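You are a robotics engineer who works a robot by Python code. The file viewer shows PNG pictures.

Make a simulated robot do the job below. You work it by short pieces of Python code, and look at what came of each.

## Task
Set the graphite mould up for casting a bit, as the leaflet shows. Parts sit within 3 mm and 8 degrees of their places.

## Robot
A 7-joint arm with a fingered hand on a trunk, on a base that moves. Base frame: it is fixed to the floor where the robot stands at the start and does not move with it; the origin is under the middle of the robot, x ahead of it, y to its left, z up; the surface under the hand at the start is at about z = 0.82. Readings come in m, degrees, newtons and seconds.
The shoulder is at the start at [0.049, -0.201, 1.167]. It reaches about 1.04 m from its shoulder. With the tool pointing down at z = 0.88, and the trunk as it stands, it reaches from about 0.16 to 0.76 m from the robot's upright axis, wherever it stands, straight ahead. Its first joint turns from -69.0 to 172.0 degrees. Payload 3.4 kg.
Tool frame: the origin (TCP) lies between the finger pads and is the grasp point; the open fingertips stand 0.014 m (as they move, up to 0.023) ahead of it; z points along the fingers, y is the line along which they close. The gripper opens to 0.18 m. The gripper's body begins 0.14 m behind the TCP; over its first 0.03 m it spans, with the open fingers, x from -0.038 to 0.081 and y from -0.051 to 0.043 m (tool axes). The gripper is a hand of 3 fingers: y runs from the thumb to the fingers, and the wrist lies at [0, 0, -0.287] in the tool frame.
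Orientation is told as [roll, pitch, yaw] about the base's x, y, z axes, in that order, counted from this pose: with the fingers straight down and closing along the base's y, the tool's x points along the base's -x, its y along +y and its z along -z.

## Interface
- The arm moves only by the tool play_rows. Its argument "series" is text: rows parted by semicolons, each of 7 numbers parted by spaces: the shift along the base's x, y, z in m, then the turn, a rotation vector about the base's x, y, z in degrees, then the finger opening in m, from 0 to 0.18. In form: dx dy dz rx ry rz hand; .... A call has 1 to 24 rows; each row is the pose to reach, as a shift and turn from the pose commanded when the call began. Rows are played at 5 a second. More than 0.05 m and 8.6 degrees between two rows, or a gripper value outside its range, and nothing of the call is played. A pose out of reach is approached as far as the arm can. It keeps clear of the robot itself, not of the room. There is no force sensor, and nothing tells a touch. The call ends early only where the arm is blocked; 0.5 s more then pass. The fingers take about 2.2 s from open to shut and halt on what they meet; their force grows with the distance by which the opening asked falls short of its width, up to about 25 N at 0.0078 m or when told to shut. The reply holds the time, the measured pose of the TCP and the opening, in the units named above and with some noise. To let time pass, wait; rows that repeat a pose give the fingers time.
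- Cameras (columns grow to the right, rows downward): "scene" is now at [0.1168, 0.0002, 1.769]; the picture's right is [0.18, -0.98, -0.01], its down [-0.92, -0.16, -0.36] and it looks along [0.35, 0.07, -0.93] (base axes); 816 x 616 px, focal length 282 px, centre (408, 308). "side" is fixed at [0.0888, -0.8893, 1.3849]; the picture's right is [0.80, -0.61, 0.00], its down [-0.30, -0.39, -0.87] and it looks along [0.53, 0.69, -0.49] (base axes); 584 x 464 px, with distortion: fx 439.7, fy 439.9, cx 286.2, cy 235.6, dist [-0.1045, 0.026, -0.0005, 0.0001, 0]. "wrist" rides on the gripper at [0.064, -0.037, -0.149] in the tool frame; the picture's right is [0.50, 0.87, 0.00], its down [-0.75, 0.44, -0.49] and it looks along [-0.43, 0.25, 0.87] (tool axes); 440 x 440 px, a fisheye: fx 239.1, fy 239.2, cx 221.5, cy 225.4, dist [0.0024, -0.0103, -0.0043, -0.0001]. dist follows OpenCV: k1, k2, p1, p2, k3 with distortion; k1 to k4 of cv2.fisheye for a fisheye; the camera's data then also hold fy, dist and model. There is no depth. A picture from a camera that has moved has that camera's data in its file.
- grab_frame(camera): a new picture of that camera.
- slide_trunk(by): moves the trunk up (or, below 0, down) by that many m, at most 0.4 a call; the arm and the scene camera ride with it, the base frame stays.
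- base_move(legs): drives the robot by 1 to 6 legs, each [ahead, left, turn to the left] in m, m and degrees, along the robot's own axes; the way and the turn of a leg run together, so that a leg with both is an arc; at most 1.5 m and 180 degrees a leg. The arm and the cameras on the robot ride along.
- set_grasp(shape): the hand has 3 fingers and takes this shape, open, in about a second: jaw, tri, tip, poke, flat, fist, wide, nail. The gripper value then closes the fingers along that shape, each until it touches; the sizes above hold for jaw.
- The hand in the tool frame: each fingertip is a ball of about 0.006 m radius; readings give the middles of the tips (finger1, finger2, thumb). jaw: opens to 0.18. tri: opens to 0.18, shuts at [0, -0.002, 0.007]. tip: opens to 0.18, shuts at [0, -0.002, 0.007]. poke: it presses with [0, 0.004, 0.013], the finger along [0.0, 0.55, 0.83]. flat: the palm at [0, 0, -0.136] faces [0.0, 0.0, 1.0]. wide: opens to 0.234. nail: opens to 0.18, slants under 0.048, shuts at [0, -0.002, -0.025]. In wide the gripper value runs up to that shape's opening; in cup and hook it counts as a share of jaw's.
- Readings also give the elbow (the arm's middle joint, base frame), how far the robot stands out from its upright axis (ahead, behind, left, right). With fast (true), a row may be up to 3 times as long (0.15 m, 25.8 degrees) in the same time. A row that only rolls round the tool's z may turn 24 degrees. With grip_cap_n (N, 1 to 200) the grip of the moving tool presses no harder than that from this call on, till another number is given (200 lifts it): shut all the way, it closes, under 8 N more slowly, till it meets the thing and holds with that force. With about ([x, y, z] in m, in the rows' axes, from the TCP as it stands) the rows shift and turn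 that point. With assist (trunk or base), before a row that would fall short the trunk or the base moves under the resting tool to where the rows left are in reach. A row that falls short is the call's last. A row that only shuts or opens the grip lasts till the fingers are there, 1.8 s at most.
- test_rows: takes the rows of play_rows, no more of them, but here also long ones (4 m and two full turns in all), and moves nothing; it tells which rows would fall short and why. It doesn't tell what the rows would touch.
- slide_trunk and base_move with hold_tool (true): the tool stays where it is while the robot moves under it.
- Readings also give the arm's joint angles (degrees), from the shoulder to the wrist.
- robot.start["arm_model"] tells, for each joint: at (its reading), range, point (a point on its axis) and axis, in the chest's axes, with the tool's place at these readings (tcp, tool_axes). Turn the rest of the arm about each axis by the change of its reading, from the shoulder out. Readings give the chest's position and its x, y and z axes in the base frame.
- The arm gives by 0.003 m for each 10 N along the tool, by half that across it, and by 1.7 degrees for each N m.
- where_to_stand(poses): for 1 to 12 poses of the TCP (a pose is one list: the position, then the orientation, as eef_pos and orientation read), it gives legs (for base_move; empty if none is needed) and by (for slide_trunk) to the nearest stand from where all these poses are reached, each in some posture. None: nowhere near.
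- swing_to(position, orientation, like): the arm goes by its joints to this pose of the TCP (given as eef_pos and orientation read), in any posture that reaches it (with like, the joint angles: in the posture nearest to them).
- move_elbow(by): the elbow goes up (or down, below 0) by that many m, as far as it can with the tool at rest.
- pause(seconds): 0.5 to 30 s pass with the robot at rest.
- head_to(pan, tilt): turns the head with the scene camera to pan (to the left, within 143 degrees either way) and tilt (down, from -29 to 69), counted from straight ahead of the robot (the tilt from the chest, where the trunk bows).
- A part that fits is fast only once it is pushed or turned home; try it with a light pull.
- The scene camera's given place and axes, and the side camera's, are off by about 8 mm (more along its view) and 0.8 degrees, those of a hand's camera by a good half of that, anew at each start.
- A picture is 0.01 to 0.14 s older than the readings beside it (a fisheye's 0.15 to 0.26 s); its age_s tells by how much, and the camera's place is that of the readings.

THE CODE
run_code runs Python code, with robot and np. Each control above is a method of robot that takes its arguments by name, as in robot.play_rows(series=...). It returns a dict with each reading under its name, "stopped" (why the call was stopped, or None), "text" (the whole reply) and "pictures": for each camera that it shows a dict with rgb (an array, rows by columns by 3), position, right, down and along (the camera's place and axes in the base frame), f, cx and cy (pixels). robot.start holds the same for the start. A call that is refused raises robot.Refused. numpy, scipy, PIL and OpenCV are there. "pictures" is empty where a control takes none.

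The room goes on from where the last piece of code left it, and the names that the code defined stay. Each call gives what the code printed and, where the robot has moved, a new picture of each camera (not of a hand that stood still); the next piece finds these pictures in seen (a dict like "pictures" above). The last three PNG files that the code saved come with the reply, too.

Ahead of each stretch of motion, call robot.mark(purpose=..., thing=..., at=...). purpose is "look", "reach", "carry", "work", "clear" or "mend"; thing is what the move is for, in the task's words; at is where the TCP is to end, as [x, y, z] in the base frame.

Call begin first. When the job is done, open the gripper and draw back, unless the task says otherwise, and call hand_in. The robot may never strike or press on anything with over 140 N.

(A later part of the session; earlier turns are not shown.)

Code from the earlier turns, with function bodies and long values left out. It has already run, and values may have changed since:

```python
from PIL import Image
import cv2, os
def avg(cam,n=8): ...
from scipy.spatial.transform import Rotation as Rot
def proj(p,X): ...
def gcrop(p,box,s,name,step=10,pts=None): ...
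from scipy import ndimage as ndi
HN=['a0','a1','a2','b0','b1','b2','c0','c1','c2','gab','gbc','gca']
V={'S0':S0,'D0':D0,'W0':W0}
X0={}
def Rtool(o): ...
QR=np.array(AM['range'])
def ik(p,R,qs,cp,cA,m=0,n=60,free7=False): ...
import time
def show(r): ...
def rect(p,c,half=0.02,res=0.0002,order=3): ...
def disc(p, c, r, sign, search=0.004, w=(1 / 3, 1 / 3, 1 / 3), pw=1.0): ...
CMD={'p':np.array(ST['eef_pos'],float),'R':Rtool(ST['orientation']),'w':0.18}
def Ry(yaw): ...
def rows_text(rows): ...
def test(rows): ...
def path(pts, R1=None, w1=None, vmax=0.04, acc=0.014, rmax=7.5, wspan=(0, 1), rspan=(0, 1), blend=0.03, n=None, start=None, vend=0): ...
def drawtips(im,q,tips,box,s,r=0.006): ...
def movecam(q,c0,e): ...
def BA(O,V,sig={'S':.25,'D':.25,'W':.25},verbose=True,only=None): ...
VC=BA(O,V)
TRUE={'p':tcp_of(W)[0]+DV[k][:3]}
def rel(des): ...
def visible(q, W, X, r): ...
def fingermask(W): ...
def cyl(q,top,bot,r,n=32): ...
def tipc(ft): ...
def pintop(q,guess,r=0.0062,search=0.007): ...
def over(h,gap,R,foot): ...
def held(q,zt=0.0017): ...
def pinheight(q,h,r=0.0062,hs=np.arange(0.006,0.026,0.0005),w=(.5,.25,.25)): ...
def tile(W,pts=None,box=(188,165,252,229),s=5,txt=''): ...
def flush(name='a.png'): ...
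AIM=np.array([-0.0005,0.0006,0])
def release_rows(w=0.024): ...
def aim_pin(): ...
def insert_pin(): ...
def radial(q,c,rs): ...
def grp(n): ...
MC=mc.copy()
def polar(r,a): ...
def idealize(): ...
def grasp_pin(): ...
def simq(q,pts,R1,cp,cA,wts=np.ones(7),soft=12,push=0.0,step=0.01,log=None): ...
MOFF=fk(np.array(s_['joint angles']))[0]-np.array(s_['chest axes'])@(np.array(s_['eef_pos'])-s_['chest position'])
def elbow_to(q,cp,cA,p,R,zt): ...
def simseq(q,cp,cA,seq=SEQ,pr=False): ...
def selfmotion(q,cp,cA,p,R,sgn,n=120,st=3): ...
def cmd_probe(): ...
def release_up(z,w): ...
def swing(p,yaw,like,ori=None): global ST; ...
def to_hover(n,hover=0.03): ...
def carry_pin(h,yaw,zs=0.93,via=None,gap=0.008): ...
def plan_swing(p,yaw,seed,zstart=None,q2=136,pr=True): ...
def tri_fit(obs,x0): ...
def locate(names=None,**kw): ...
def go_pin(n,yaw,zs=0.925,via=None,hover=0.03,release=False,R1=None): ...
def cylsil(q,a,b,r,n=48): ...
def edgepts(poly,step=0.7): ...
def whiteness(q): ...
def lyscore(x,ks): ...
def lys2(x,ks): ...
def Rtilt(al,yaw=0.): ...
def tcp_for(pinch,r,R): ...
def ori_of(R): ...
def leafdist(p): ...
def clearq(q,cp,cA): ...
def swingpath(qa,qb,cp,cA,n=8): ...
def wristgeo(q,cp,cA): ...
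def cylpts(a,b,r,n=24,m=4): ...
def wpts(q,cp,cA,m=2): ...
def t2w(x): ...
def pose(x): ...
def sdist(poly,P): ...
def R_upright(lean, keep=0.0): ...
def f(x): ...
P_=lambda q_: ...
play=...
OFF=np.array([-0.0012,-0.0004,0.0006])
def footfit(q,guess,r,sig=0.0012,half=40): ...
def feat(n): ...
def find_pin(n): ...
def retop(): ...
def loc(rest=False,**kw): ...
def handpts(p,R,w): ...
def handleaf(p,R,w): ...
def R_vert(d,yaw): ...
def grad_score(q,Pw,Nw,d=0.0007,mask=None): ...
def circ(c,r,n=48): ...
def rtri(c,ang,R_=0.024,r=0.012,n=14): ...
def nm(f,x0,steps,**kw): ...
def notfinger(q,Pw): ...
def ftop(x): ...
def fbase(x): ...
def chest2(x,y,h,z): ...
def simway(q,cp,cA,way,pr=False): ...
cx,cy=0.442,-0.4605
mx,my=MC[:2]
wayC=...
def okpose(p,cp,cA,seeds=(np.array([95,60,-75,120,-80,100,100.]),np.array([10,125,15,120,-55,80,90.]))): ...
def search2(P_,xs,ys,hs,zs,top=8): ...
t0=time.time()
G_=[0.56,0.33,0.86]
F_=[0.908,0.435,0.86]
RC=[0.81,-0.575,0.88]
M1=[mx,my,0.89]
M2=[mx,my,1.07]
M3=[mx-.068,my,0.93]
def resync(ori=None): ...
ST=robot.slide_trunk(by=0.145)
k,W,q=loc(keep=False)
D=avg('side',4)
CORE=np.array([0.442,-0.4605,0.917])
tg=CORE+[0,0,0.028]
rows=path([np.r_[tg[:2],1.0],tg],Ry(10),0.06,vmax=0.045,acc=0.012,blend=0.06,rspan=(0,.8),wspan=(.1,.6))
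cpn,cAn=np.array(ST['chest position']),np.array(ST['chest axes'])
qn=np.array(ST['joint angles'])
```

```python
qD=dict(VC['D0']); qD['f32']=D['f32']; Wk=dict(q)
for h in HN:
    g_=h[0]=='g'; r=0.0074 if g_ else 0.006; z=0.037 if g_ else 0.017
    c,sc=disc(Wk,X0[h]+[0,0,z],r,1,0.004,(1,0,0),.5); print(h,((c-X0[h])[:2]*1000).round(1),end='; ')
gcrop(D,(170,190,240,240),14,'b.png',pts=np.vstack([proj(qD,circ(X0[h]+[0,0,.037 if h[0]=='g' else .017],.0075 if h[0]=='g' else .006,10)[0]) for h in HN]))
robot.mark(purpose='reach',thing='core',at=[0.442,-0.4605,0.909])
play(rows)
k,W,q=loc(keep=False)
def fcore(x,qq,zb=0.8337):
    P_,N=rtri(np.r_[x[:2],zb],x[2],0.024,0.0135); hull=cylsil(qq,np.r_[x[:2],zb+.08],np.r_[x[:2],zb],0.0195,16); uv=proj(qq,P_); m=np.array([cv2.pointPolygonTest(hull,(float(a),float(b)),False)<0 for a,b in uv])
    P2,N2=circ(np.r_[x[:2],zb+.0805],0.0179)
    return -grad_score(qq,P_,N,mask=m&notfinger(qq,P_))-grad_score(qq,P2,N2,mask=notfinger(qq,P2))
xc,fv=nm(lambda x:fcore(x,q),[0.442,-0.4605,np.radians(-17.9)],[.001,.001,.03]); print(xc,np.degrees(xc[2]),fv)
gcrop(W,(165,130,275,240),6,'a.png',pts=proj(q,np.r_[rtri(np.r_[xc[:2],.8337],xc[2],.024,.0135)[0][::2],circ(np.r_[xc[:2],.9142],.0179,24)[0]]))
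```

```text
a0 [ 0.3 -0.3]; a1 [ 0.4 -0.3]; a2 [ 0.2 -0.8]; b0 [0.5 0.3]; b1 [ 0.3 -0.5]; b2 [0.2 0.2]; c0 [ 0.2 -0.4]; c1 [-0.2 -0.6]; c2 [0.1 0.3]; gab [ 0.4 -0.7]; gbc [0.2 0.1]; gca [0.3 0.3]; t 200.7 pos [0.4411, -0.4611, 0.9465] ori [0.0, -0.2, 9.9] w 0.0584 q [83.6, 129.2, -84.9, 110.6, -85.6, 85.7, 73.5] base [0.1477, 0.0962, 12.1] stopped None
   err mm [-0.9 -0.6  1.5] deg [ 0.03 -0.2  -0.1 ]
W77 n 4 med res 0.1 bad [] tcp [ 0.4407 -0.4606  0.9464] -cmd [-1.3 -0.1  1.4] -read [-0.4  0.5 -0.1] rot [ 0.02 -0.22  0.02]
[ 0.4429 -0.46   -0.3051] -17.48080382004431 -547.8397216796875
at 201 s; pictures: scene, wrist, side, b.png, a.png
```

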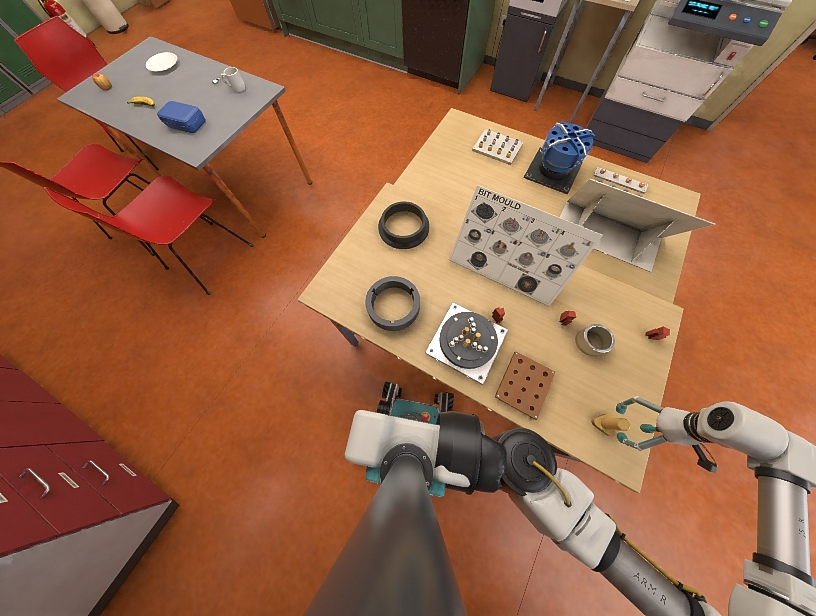

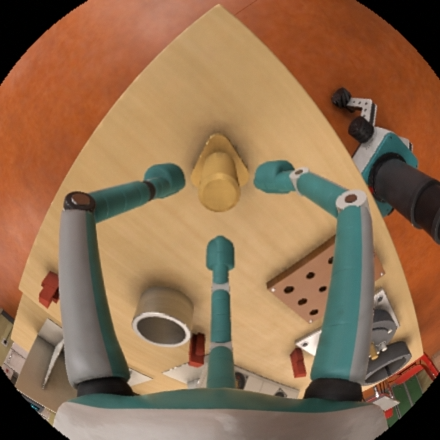

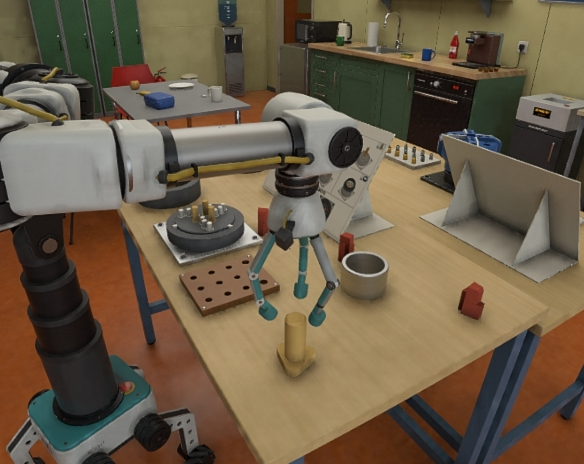

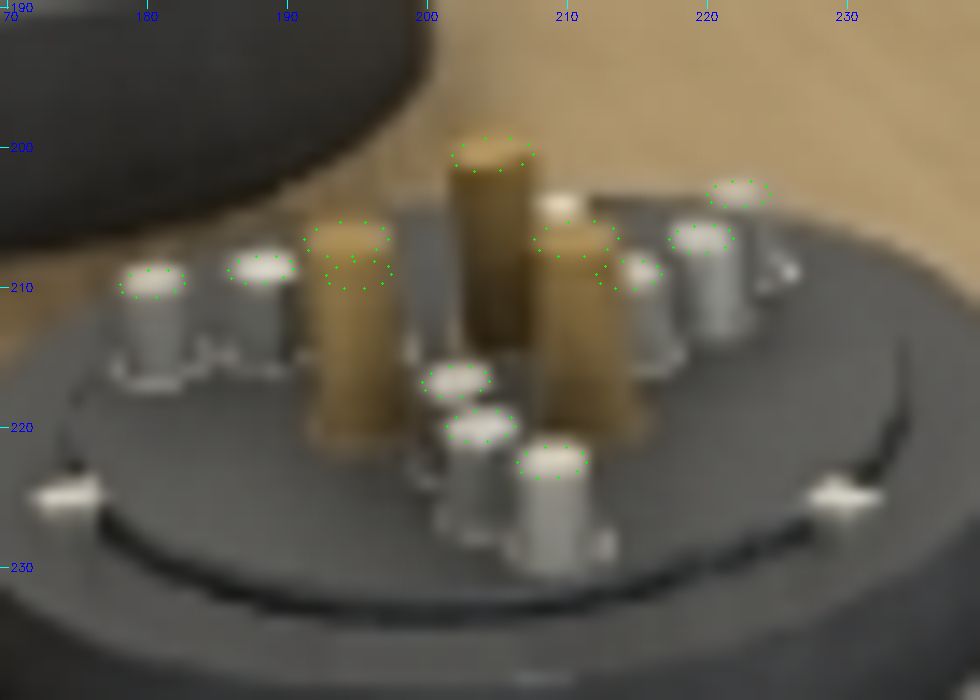

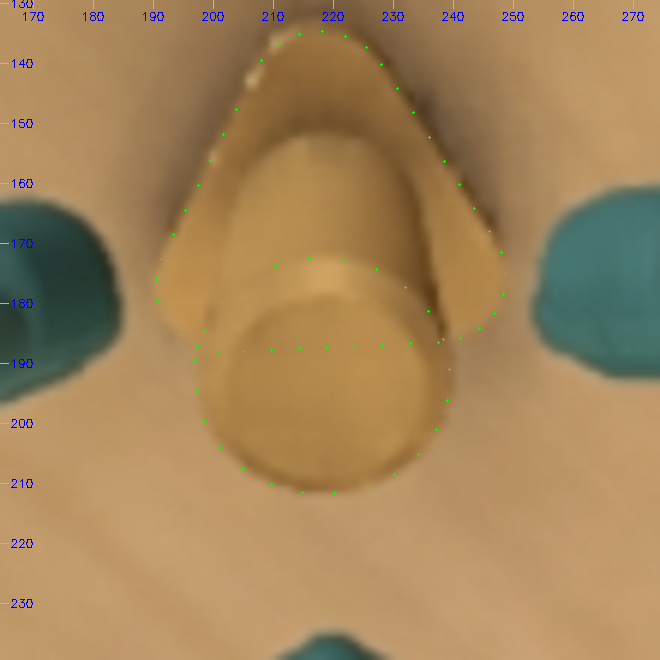

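```python
des=np.r_[xc[:2],0.909]-TRUE['R']@AIM; tg=rel(des); p=CMD['p']; R=CMD['R']
rows=path([np.r_[tg[:2],p[2]-0.015],tg],None,0.046,vmax=0.014,acc=0.007,blend=0.01)
play(rows+[(tg,R,0.0)],grip_cap_n=14); print(ST['fingertips'])
k,W,q=loc(rest=True,keep=False)
def core_pts(x,Rb,pb):
    # x: foot shift (3) and small turn (3) of the core whose frame is Rb,pb (origin: middle of its underside)
    Rc=Rot.from_rotvec(x[3:6]).as_matrix()@Rb; pc=pb+x[:3]
    P_,N=rtri([0,0,.014],0,0.024,0.0135); P2,N2=circ([0,0,.0945],0.0179); P3,N3=circ([0,0,.0975],0.015)
    return pc,Rc,(pc+P_@Rc.T,N@Rc.T),(pc+P2@Rc.T,N2@Rc.T),(pc+P3@Rc.T,N3@Rc.T)
def fit_core(q,Rb,pb):
    def f(y):
        x=np.r_[y[:2],0,y[2:]]; pc,Rc,(P_,N),(P2,N2),(P3,N3)=core_pts(x,Rb,pb)
        return -grad_score(q,P_,N,mask=m1)-grad_score(q,P2,N2,mask=m2)-grad_score(q,P3,N3,d=.0005)*.5
    pc,Rc,(P_,N),(P2,N2),_=core_pts(np.zeros(6),Rb,pb); hull=cylsil(q,pc+Rc@[0,0,.0945],pc+Rc@[0,0,.014],0.0205,16); uv=proj(q,P_)
    m1=np.array([cv2.pointPolygonTest(hull,(float(a),float(b)),False)<0 for a,b in uv])&notfinger(q,P_); m2=np.ones(len(P2),bool)
    y,fv=nm(f,np.zeros(5),[.001,.001,.015,.015,.03]); y,fv=nm(f,y,[.0007,.0007,.01,.01,.02])
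    pc,Rc,A,B,C=core_pts(np.r_[y[:2],0,y[2:]],Rb,pb); return pc,Rc,proj(q,np.r_[A[0][::2],B[0][::2]]),fv
Rz=lambda d: Rot.from_euler('z',d,degrees=True).as_matrix()
pc,Rc,uv,fv=fit_core(q,Rz(np.degrees(xc[2])),np.r_[xc[:2],0.8197]); print(pc,np.degrees(Rot.from_matrix(Rc).as_rotvec()),fv)
HC=(TRUE['R'].T@(pc-TRUE['pp']),TRUE['R'].T@Rc); print(HC[0])
gcrop(W,(165,125,275,245),6,'a.png',pts=uv)
```

```text
t 203.5 pos [0.4436, -0.461, 0.9088] ori [0.0, -0.2, 9.9] w 0.0308 q [83.9, 128.2, -90.4, 110.3, -87.7, 80.8, 74.0] base [0.1477, 0.0962, 12.1] stopped None
   err mm [-0.3 -0.4  0.9] deg [ 0.03 -0.2  -0.1 ]
[[0.0197, 0.0118, 0.007], [-0.0176, 0.0099, 0.0065], [-0.0005, -0.0209, 0.0074]]
W78 n 3 med res 0.12 bad [] tcp [ 0.4434 -0.4612  0.9087] -cmd [-0.5 -0.6  0.8] -read [-0.2 -0.2 -0.1] rot [ 0.02 -0.26  0.01]
[ 0.4428 -0.4614  0.8197] [ -0.7026  -0.1775 -17.8427] -602.0090942382812
[ 0.001  -0.0001  0.089 ]
at 204 s; pictures: scene, wrist, side, a.png
```

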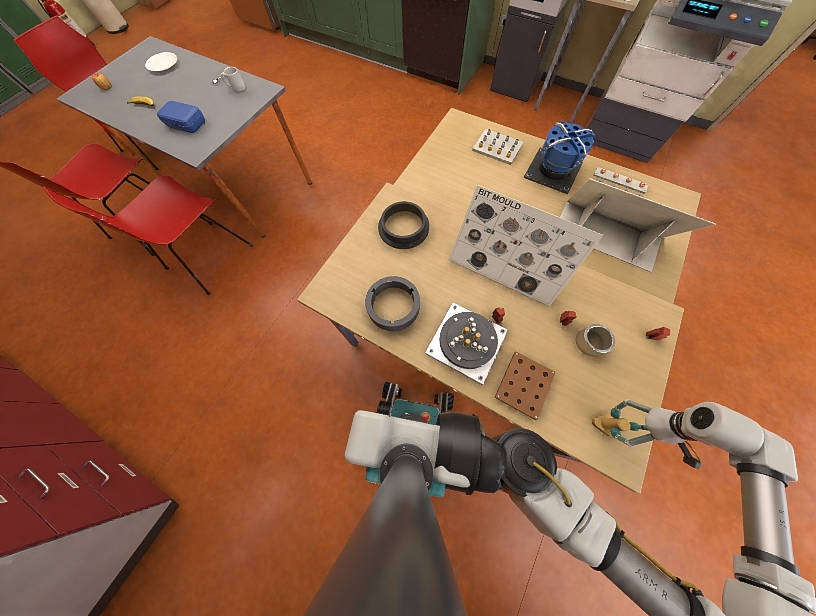

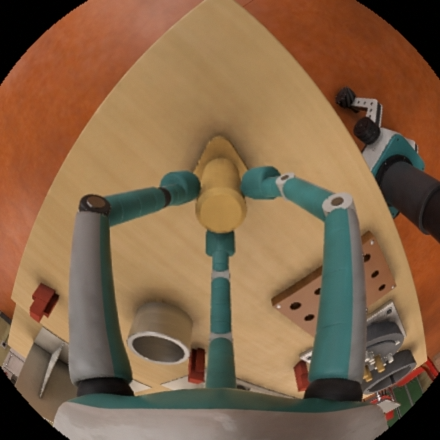

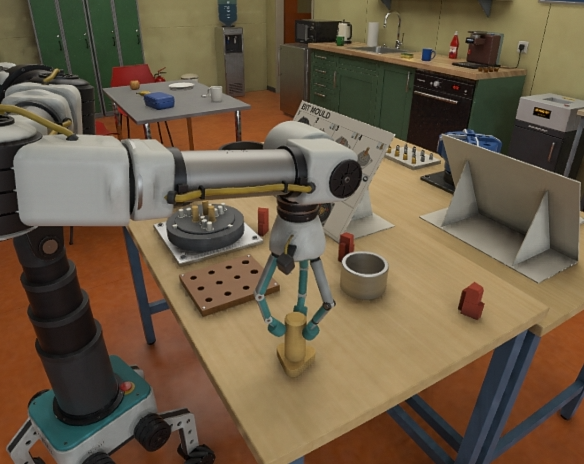

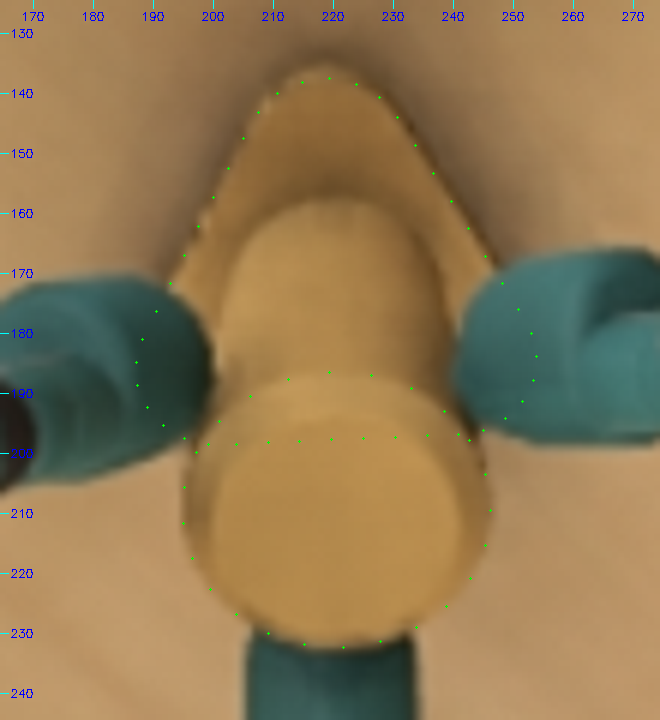

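```python
def hand_for(Robj,pobj,HC):
    R=Robj@HC[1].T; return pobj-R@HC[0],R
pt,Rt=hand_for(Rz(-17.7+70.7),np.r_[MC[:2],0.915],(np.array([0.0003,0.0003,0.089]),TRUE['R'].T@Rz(-17.7))); print(pt,ori_of(Rt))
tg=pt-OFF; p=CMD['p']
rows=path([p+[0,0,0.06],[0.5,-0.16,1.022],np.r_[tg[:2],1.026],tg],Rt,None,vmax=0.038,acc=0.009,blend=[.03,.08,.02],rspan=(.15,.8)); print(len(rows))
assert robot.test_rows(series=rows_text(rows[:24]))['text'].startswith('every')
robot.mark(purpose='carry',thing='core',at=(pt-[0,0,.015]).tolist())
play(rows)
k,W,q=loc(keep=False); D=avg('side',4)
def core_sil(q,pc,Rc):
    P_=np.r_[rtri([0,0,.0135],0,0.024,0.0135)[0],rtri([0,0,0.0005],0,0.024,0.0135)[0]]; return cv2.convexHull(proj(q,pc+P_@Rc.T).astype(np.float32)).reshape(-1,2)
def fit_core2(q,Rb,pb):
    a=q['f32']; g=a[:,:,0]-a[:,:,2]; fm=fingermask(q); hull=cylsil(q,pb+Rb@[0,0,.0945],pb+Rb@[0,0,.014],0.0205,16)
    def f(y):
        pc,Rc,_,(P2,N2),(P3,N3)=core_pts(np.r_[y[:2],0,y[2:]],Rb,pb); Pp,N=edgepts(core_sil(q,pc,Rc),1.0); ff=lambda P_: ndi.map_coordinates(g,[P_[:,1],P_[:,0]],order=1)
        m=(Pp[:,1]<168)
        return -(np.sqrt(np.clip(ff(Pp-.8*N[:,:2])-ff(Pp+.8*N[:,:2]),0,None))*N[:,2]*m).sum()-grad_score(q,P2,N2)-.5*grad_score(q,P3,N3,d=.0005)+(y[4]/0.01)**2*2
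    y,fv=nm(f,np.zeros(5),[.001,.001,.015,.015,.02]); y,fv=nm(f,y,[.0007,.0007,.01,.01,.01]); pc,Rc,A,B,C=core_pts(np.r_[y[:2],0,y[2:]],Rb,pb)
    return pc,Rc,np.r_[edgepts(core_sil(q,pc,Rc),4)[0][::2],proj(q,B[0][::2])],fv
pc,Rc,uv,fv=fit_core2(q,TRUE['R']@HC[1],t2w(HC[0])); print((pc-MC)*1000,np.degrees(Rot.from_matrix(Rc@Rz(-53)).as_rotvec()),fv)
a=gcrop(W,(165,125,275,245),5,None,pts=uv); b=gcrop(D,(175,165,235,225),10,None,pts=proj(VC['D0'],pc+rtri([0,0,0],0,.024,.0135)[0][::3]@Rc.T)); Image.fromarray(np.hstack([a,b])).save('a.png')
```

```text
[0.5345 0.0319 1.004 ] [-0.026670951071920728, -0.2601793272232689, 80.70938689940546]
21
t 209.2 pos [0.536, 0.0316, 1.004] ori [-0.2, -0.4, 80.4] w 0.0311 q [90.0, 51.8, -73.9, 125.7, -83.8, 101.9, 95.9] base [0.1477, 0.0962, 12.1] stopped None
   err mm [ 0.3 -0.7  0.6] deg [ 0.11 -0.19 -0.31]
W79 n 11 med res 0.12 bad [] tcp [0.5352 0.033  1.0035] -cmd [-0.4  0.7  0.1] -read [-0.8  1.4 -0.5] rot [ 0.18 -0.11 -0.27]
[ 0.326   1.3174 44.6499] [-0.0508 -0.8265  0.0162] -900.6937459735517
at 209 s; pictures: scene, wrist, side, a.png
```

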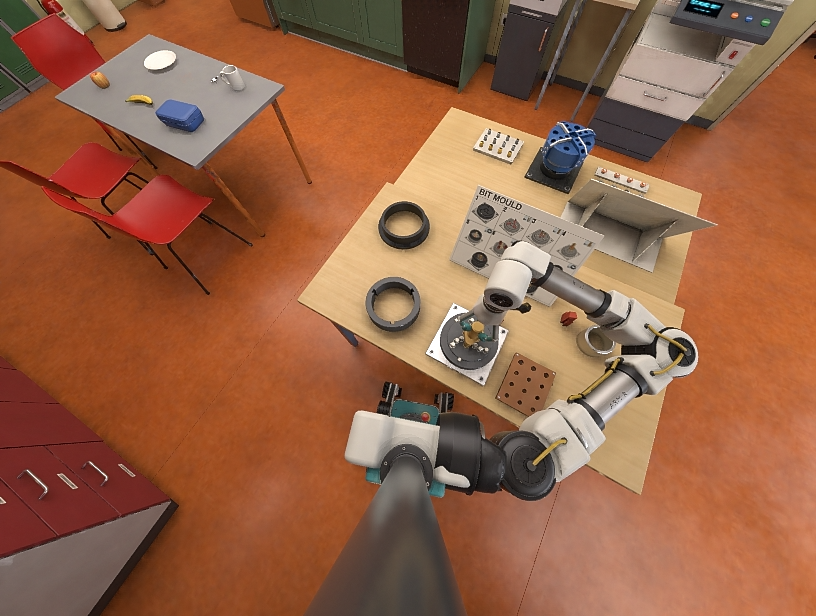

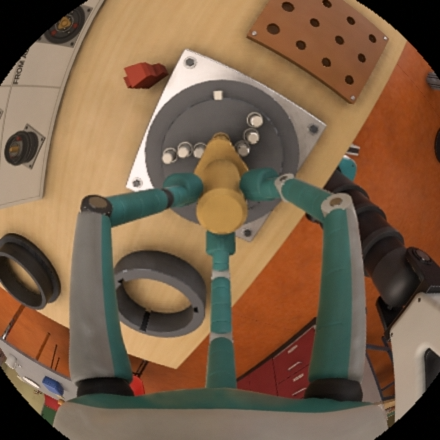

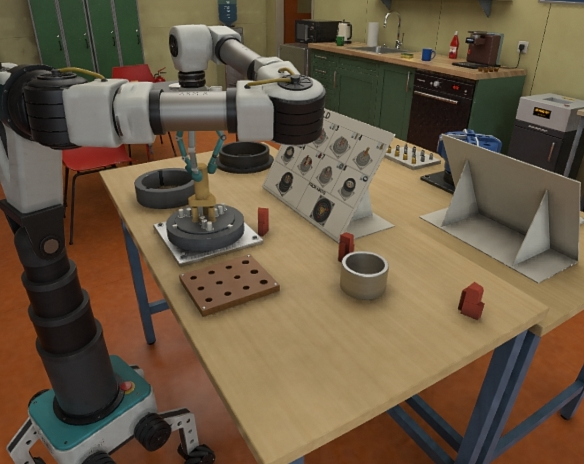

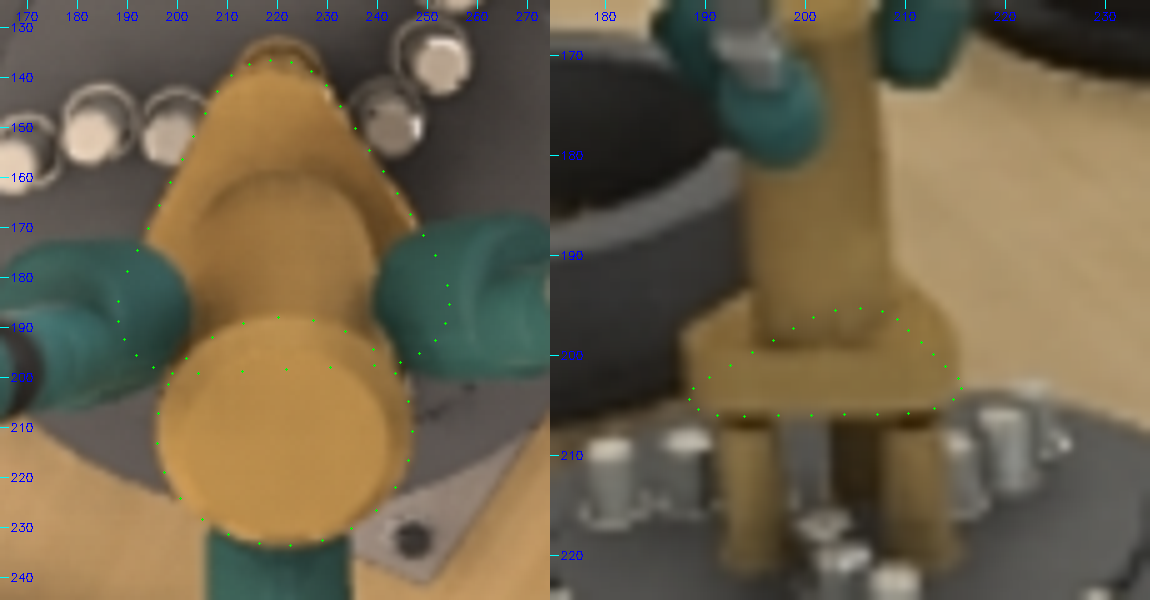

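```python
D79=dict(VC['D0']); D79['f32']=D['f32']; q79=q
ks=['W34','W35','W38','W39','W77','W78','W31']
def vis_mask(qq,P_,c,zb): 
    hull=cylsil(qq,np.r_[c,0.914],np.r_[c,zb],0.0198,16); uv=proj(qq,P_); return np.array([cv2.pointPolygonTest(hull,(float(a),float(b)),False)<0 for a,b in uv])&notfinger(qq,P_)
# each view is first centred on the post's top circle
CT={k_:nm(lambda x:-grad_score(VC[k_],*circ(np.r_[x,.9142],.0179)),[.4422,-.4603],[.001,.001])[0] for k_ in ks}; print({k_:v.round(4).tolist() for k_,v in CT.items()})
for zb in (0.832,0.834,0.836,0.838,0.840,0.842):
    o=[]
    for r_ in (0.011,0.012,0.0125,0.013,0.0135,0.014):
        s=0
        for k_ in ks:
            P_,N=rtri(np.r_[CT[k_],zb],np.radians(-17.8),0.024,r_); s+=grad_score(VC[k_],P_,N,mask=vis_mask(VC[k_],P_,CT[k_],zb))
        o.append(round(s))
    sj=0
    for k_ in ks:
        P_,N=circ(np.r_[CT[k_],zb],0.018); d=VC[k_]['position'][:2]-CT[k_]; sj+=grad_score(VC[k_],P_,N,mask=(N[:,:2]@d/np.linalg.norm(d)>.5)&notfinger(VC[k_],P_))
    print(zb,o,'junction',round(sj))
a=gcrop(V['W78'],(190,128,252,190),9,None); b=gcrop(W,(190,128,252,190),9,None); Image.fromarray(np.hstack([a,b])).save('a.png')
```

```text
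{'W34': [0.4418, -0.4602], 'W35': [0.4417, -0.4602], 'W38': [0.4414, -0.4602], 'W39': [0.4418, -0.4595], 'W77': [0.4427, -0.4598], 'W78': [0.4428, -0.4603], 'W31': [0.442, -0.4602]}
0.832 [684, 1171, 1565, 1819, 1840, 1665] junction 440
0.834 [691, 1109, 1537, 1879, 1942, 1718] junction 457
0.836 [719, 1111, 1512, 1875, 1929, 1683] junction 456
0.838 [775, 1141, 1484, 1743, 1796, 1648] junction 443
0.84 [852, 1160, 1373, 1548, 1644, 1619] junction 425
0.842 [942, 1127, 1217, 1371, 1512, 1575] junction 410
at 209 s; pictures: a.png
```

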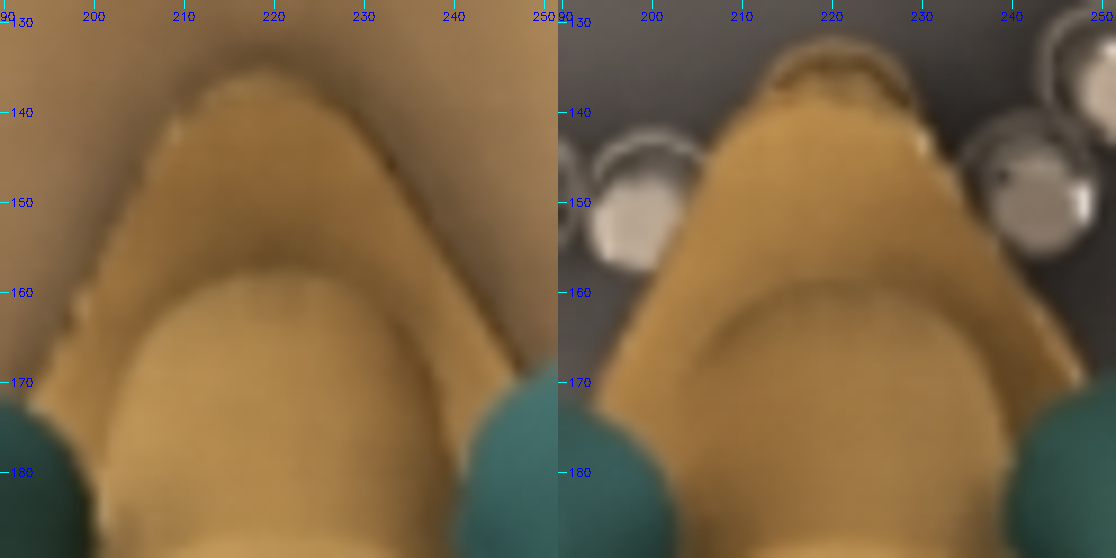

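```python
def basefit(qq,c0,ang):
    def pts(x):
        c_=np.r_[x[:2],c0[2]]; P_,N=rtri(c_,ang,0.024,0.0133); P2,N2=circ(c_,0.018,96); return P_,N,P2,N2
    P_,N,P2,N2=pts(c0); uv=proj(qq,P_); m1=(uv[:,1]<168); uv2=proj(qq,P2); m2=uv2[:,1]<168
    f=lambda x:(lambda P_,N,P2,N2:-grad_score(qq,P_,N,mask=m1)-2*grad_score(qq,P2,N2,mask=m2))(*pts(x))
    return nm(f,c0[:2],[.001,.001])[0]
b78=basefit(VC['W78'],np.array([.4428,-.4603,.835]),np.radians(-17.8)); print('table',(b78-CT['W78'])*1000)
b79=basefit(q79,pc+[0,0,.015],np.radians(53)); t79=nm(lambda x:-grad_score(q79,*circ(np.r_[x,pc[2]+.0945],.0179)),MC[:2],[.001,.001])[0]
print('foot',(b79-MC[:2])*1000,'top',(t79-MC[:2])*1000)
gt=np.mean([disc(VC['W76'],X0[h]+[0,0,.037],.0074,1,0.004,(1,0,0),.5)[0] for h in ('gab','gbc','gca')],0); print('pin tops',(gt-MC)*1000)
```

```text
table [ 0.0032 -0.4134]
foot [0.5127 1.4623] top [-1.0289  1.183 ]
pin tops [ 0.3    -0.0833 37.    ]
at 209 s; pictures: none, as the robot has not moved
```

```python
footw=np.r_[MC[:2]+[0.0008,0.0018],pc[2]]; HCf=TRUE['R'].T@(footw-TRUE['pp']); HCt=TRUE['R'].T@(np.r_[t79,pc[2]+.0945]-TRUE['pp'])
dR=Rot.from_rotvec([np.radians(-0.2),np.radians(0.9),0]).as_matrix(); Rn=dR@CMD['R']; Rt=dR@TRUE['R']
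tg=rel(np.r_[MC[:2]+[0.0002,0],0.901]-Rt@HCf); z0=CMD['p'][2]; print((tg-CMD['p'])*1000)
play([(np.r_[tg[:2],z0+(tg[2]-z0)*f],Rn,0.0) for f in (.1,.3,.52,.74,.92,1)]); print(ST['fingertips'])
k,W,q=loc(keep=False); D=avg('side',4)
def coretop(q):
    g=t2w(HCt); x,fv=nm(lambda x:-grad_score(q,*circ(x,.0179))-.5*grad_score(q,*circ(x+[0,0,.003],.015),d=.0005),g,[.001,.001,.001]); print('top moved in hand',(x-g)*1000,'top',x-MC); return x
x=coretop(q)
a=gcrop(W,(165,125,275,245),5,None,pts=proj(q,circ(t2w(HCt),.0179,24)[0])); b=gcrop(D,(175,165,235,225),10,None,pts=proj(VC['D0'],np.r_[MC[:2],0.901]+rtri([0,0,0],np.radians(53),.024,.0135)[0][::3])); Image.fromarray(np.hstack([a,b])).save('a.png')
```

```text
[  0.7981  -1.4893 -14.0051]
t 211.0 pos [0.536, 0.0316, 0.9889] ori [0.8, 0.1, 80.5] w 0.031 q [88.4, 52.1, -74.8, 125.3, -85.0, 101.2, 94.9] base [0.1477, 0.0962, 12.1] stopped None
   err mm [-0.5  0.8 -0.5] deg [-0.02 -0.03 -0.21]
[[0.0191, 0.0117, 0.0068], [-0.0183, 0.0099, 0.0071], [-0.0001, -0.0197, 0.008]]
W80 n 10 med res 0.12 bad [] tcp [0.5352 0.0313 0.9886] -cmd [-1.3  0.5 -0.7] -read [-0.8 -0.3 -0.3] rot [-0.01  0.15 -0.24]
top moved in hand [ 0.1836 -0.2175  1.1301] top [-0.0008 -0.0007  0.1254]
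at 211 s; pictures: scene, wrist, side, a.png
```

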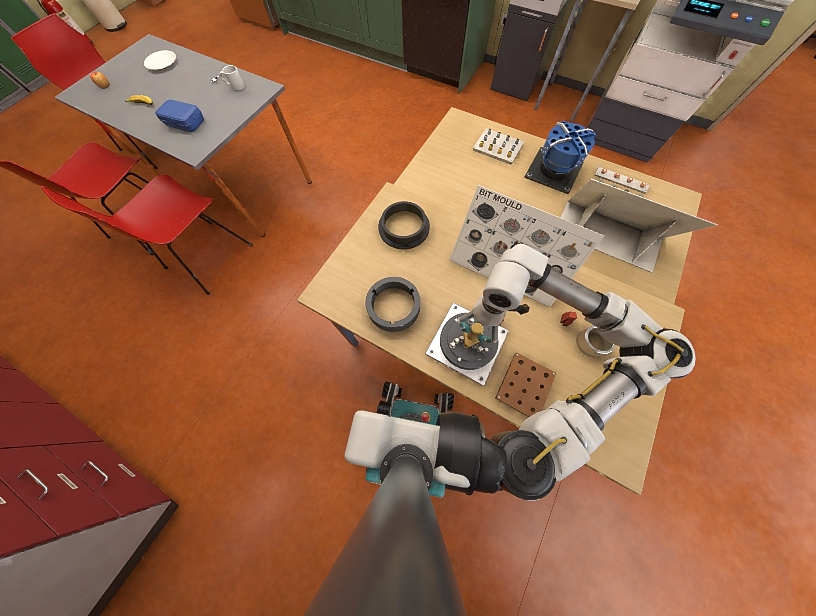

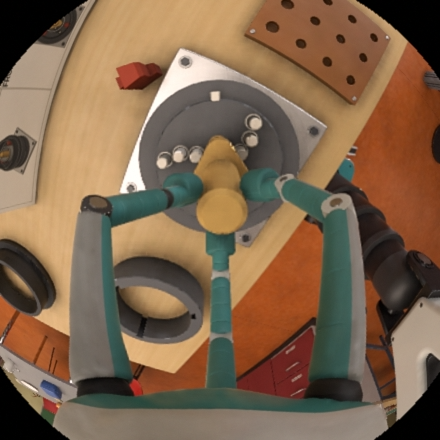

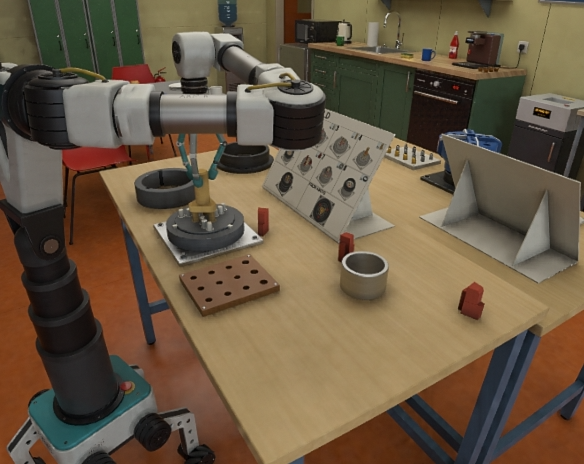

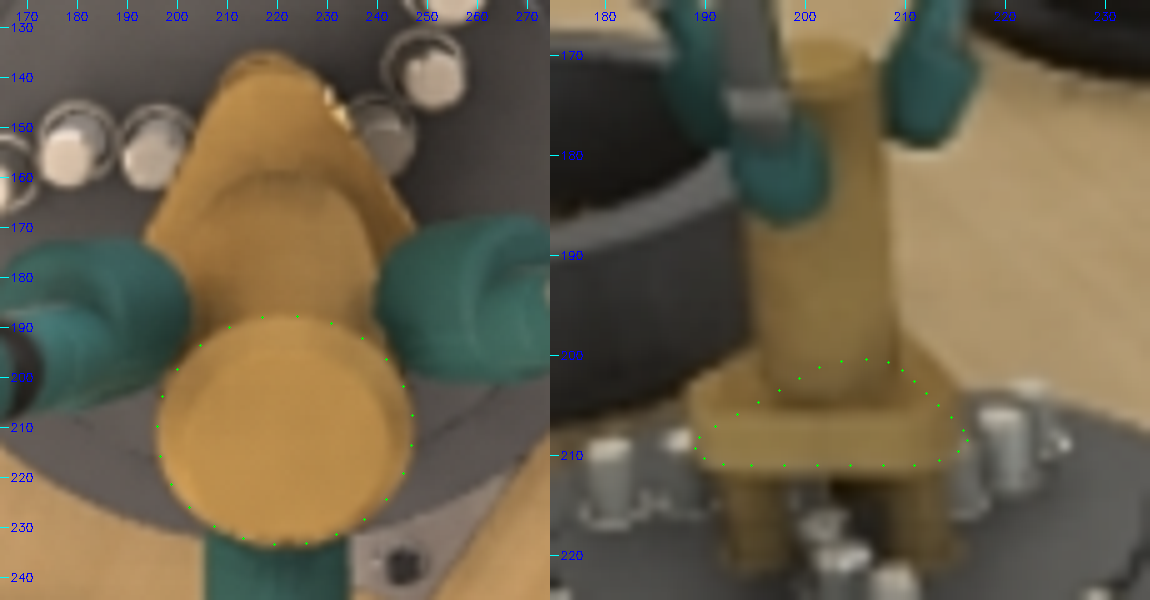

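```python
p=CMD['p'].copy(); R=CMD['R']
robot.mark(purpose='work',thing='core',at=(p-[0,0,.004]).tolist())
play([(p-[0,0,d],R,0.0) for d in (.0015,.003,.004)]); print(ST['fingertips'])
D1_=avg('side',4); k,W,q=loc(keep=False); x=coretop(q)
robot.mark(purpose='clear',thing='core',at=(p+[0,0,.06]).tolist())
pp_=CMD['p'].copy()
play([(pp_,R,0.052)]+path([pp_+[0,0,0.075]],None,0.1,start=(pp_,R,0.052),vmax=0.03,acc=0.012))
k,W,q=loc(keep=False); D=avg('side',4)
def corefree(q):
    x,fv=nm(lambda x:-grad_score(q,*circ(x,.0179))-.5*grad_score(q,*circ(x+[0,0,.003],.015),d=.0005),np.r_[MC[:2],0.993],[.001,.001,.001]); return x
x=corefree(q); print('core top',x-MC)
qD=dict(VC['D0']); 
def sidez(D,z0):
    qD=dict(VC['D0']); qD['f32']=D['f32']; zs=np.arange(z0-.008,z0+.008,.0005); P_,N=rtri(np.r_[MC[:2],0],np.radians(53),.024,.0133); d=qD['position'][:2]-MC[:2]; m=N[:,:2]@d/np.linalg.norm(d)>.3
    return zs[np.argmax([grad_score(qD,P_+[0,0,z],np.tile([0,0,-1.],(len(P_),1)),d=.002,mask=m) for z in zs])]
print('underside',sidez(D1_,0.899),sidez(D,0.899),'hover check',sidez(D79,0.915))
a=gcrop(W,(165,110,275,230),5,None,pts=proj(q,np.r_[circ(x,.0179,24)[0],rtri(np.r_[MC[:2],x[2]-.0795],np.radians(53),.024,.0133)[0][::2]])); b=gcrop(D,(175,165,235,225),10,None); Image.fromarray(np.hstack([a,b])).save('a.png')
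```

```text
t 211.9 pos [0.538, 0.0301, 0.9865] ori [0.7, 0.1, 80.4] w 0.0312 q [88.2, 52.2, -74.8, 125.4, -85.2, 101.0, 94.8] base [0.1478, 0.0962, 12.1] stopped None
   err mm [ 1.5 -0.7  1.1] deg [-0.04 -0.12 -0.31]
[[0.0202, 0.012, 0.0072], [-0.0172, 0.0112, 0.0077], [-0.0001, -0.0197, 0.008]]
W81 n 10 med res 0.11 bad [] tcp [0.5351 0.0308 0.9874] -cmd [-1.3  0.   2. ] -read [-2.9  0.7  0.9] rot [ 0.18  0.12 -0.23]
top moved in hand [ 0.0433 -0.3366  1.4367] top [-0.001  -0.0013  0.1245]
t 214.7 pos [0.5362, 0.0307, 1.0598] ori [0.9, 0.0, 80.4] w 0.0992 q [98.8, 51.1, -75.2, 122.3, -75.6, 104.4, 95.1] base [0.1477, 0.0962, 12.1] stopped None
   err mm [-0.3 -0.1 -0.6] deg [ 0.09  0.06 -0.31]
W82 n 14 med res 0.08 bad [] tcp [0.535 0.031 1.059] -cmd [-1.4  0.1 -1.4] -read [-1.2  0.3 -0.8] rot [ 0.05  0.1  -0.35]
core top [-0.0004  0.0005  0.1228]
underside 0.8974999999999993 0.8974999999999993 hover check 0.9149999999999991
at 215 s; pictures: scene, wrist, side, a.png
```

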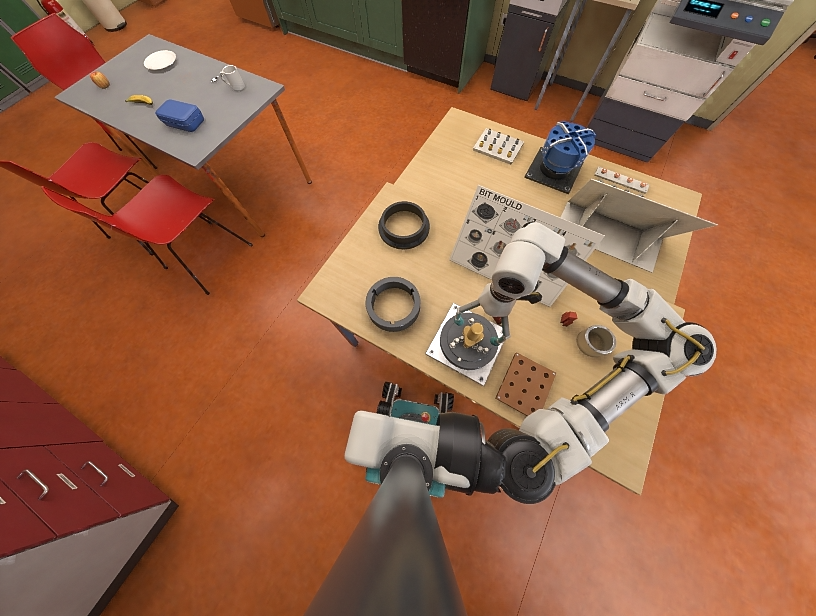

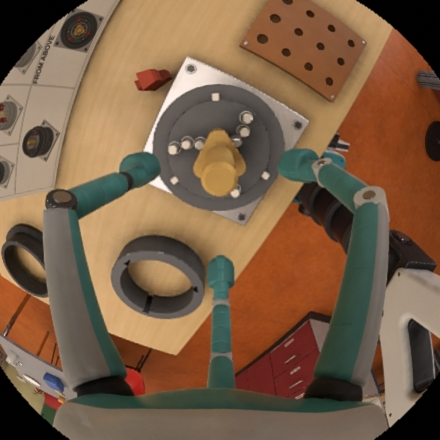

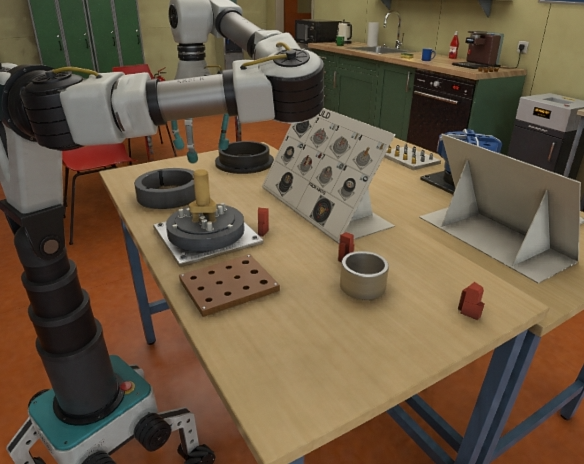

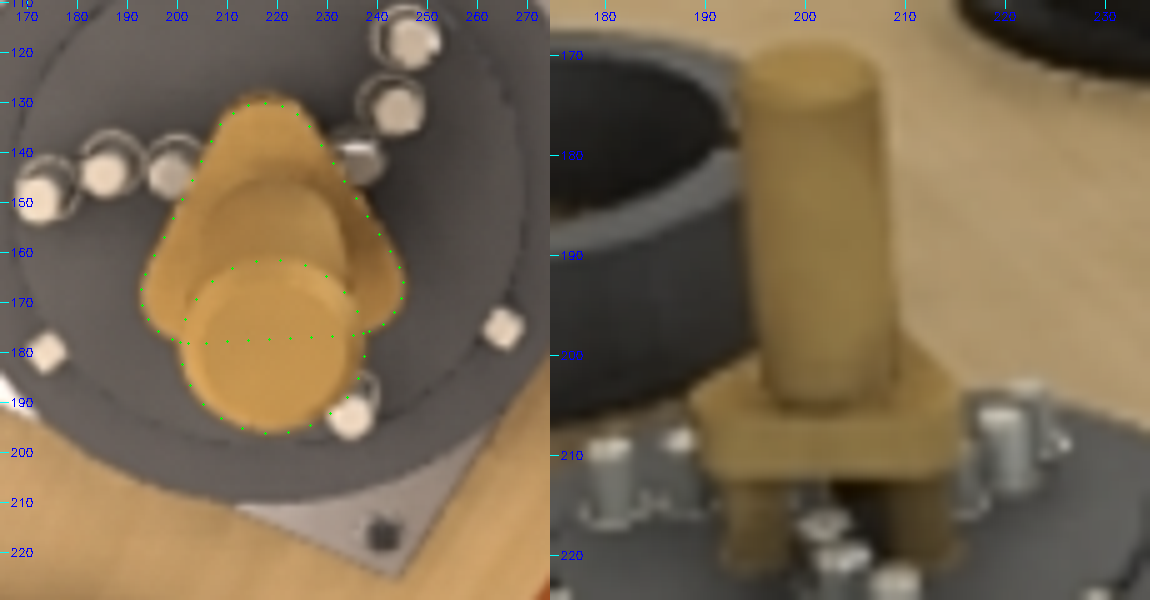

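```python
ks=['W82','W79','W76','W80','W69','W65','W44','W48','W21','W26']
S=avg('scene',4)
def ring_score(x,ks):
    P1,N1=circ(x[:3],x[3],90); P2,N2=circ(x[:3],x[4],90)
    return -sum(grad_score(VC[k_],P1,N1,d=.001,mask=notfinger(VC[k_],P1))+grad_score(VC[k_],P2,N2,d=.001,mask=notfinger(VC[k_],P2)) for k_ in ks)
def ring_score_all(x):
    P1,N1=circ(x[:3],x[3],90); P2,N2=circ(x[:3],x[4],90)
    return ring_score(x,ks)-sum(grad_score(VC[k_],P1,N1,d=.002)+grad_score(VC[k_],P2,N2,d=.002) for k_ in ('S0','S1','S2'))
best=min((nm(ring_score_all,[0.560+dx,0.328+dy,0.876,0.099,0.079],[.002,.002,.002,.001,.001]) for dx,dy in ((0,0),(.002,-.003),(-.002,.003))),key=lambda t:t[1]); GR=best[0]; print(best)
km=['W82','W76','W79','W26','W32','W48','W16','W21']
def cs(x,ks=km):
    P1,N1=circ(np.r_[MC[:2],x[0]],x[1],120); return -sum(grad_score(VC[k_],P1,N1,d=.0008,mask=notfinger(VC[k_],P1)) for k_ in ks)
print('spigot top',nm(cs,[0.8699,0.078],[.0005,.001]),'shoulder',nm(cs,[0.864,0.099],[.001,.001]))
def topview(q,c,half,res): return np.clip(rect(q,np.array(c),half,res)*1.6,0,255).astype(np.uint8).copy()
a=topview(VC['W82'],GR[:3],0.115,0.00036); b=topview(VC['S2'],GR[:3],0.115,0.00036)
for im in (a,b):
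    for r_ in GR[3:5]:
        for P_ in circ([0,0,0],r_,60)[0]: cv2.circle(im,(int(319.4-P_[1]/.00036),int(319.4-P_[0]/.00036)),1,(0,255,0),-1)
Image.fromarray(np.hstack([a,b])).save('a.png')
Image.fromarray(np.hstack([topview(VC[k_],polar(0.08,-67),0.02,0.0001) for k_ in ('W69','W65','W11')])).save('b.png')
```

```text
(array([0.5631, 0.3331, 0.8723, 0.0997, 0.0781]), np.float64(-12152.8564453125))
spigot top (array([0.8694, 0.0751]), np.float64(-3117.55712890625)) shoulder (array([0.8632, 0.0996]), np.float64(-6580.54296875))
at 215 s; pictures: a.png, b.png
```

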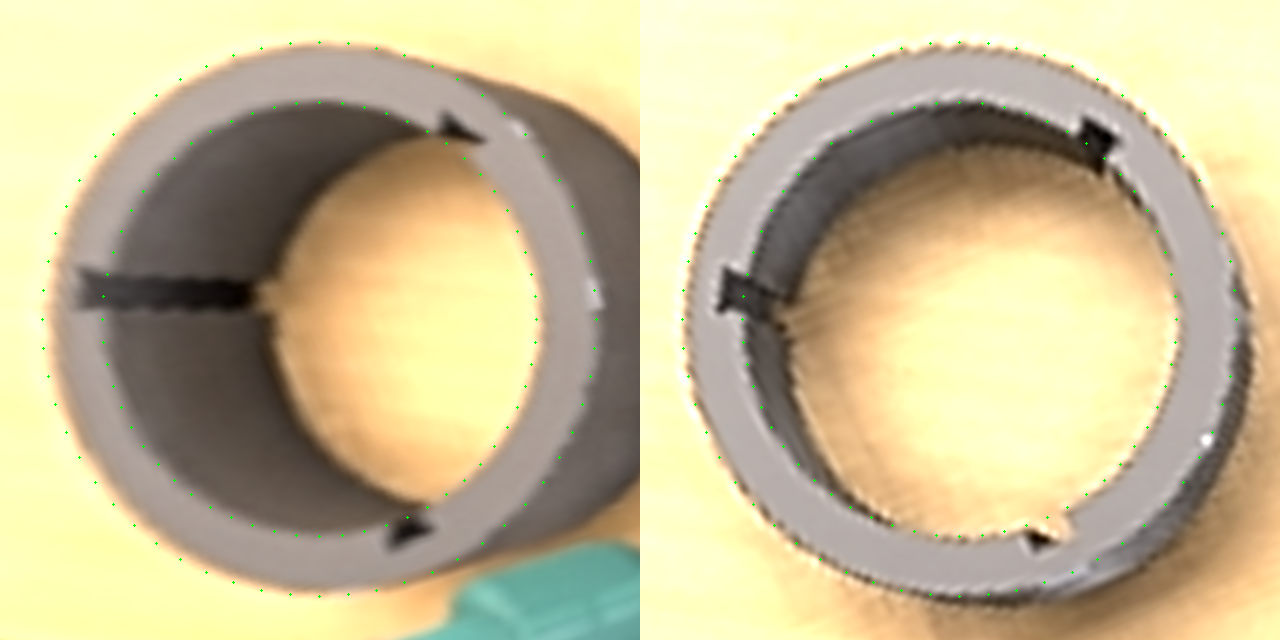

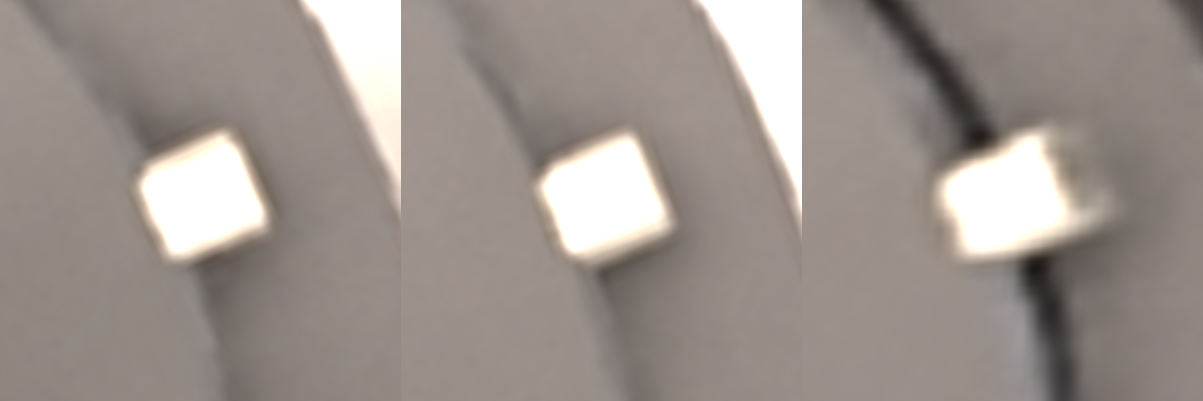

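```python
BX={}
ims=[]
for k_ in ('W3','W54','W73'):
    c_=proj(VC[k_],[0.748,-0.27,0.853])[0].astype(int); h_=62 if k_=='W54' else 45; box=(c_[0]-h_,c_[1]-h_,c_[0]+h_,c_[1]+h_); BX[k_]=(box,620/(2*h_))
    a=np.clip(V[k_]['f32']*[1.5,1.2,1.2],0,255).astype(np.uint8); ims.append(cv2.resize(gcrop(a,box,620/(2*h_),None,step=0),(620,620)))
k_='W45'; c_=proj(VC[k_],[0.665,-0.042,0.853])[0].astype(int); h_=42; box=(c_[0]-h_,c_[1]-h_,c_[0]+h_,c_[1]+h_); BX[k_]=(box,620/(2*h_))
ims.append(cv2.resize(gcrop(np.clip(V[k_]['f32']*[1.5,1.2,1.2],0,255).astype(np.uint8),box,620/(2*h_),None,step=0),(620,620)))
Image.fromarray(np.vstack([np.hstack(ims[:2]),np.hstack(ims[2:])])).save('a.png')
```

```text
at 215 s; pictures: a.png
```

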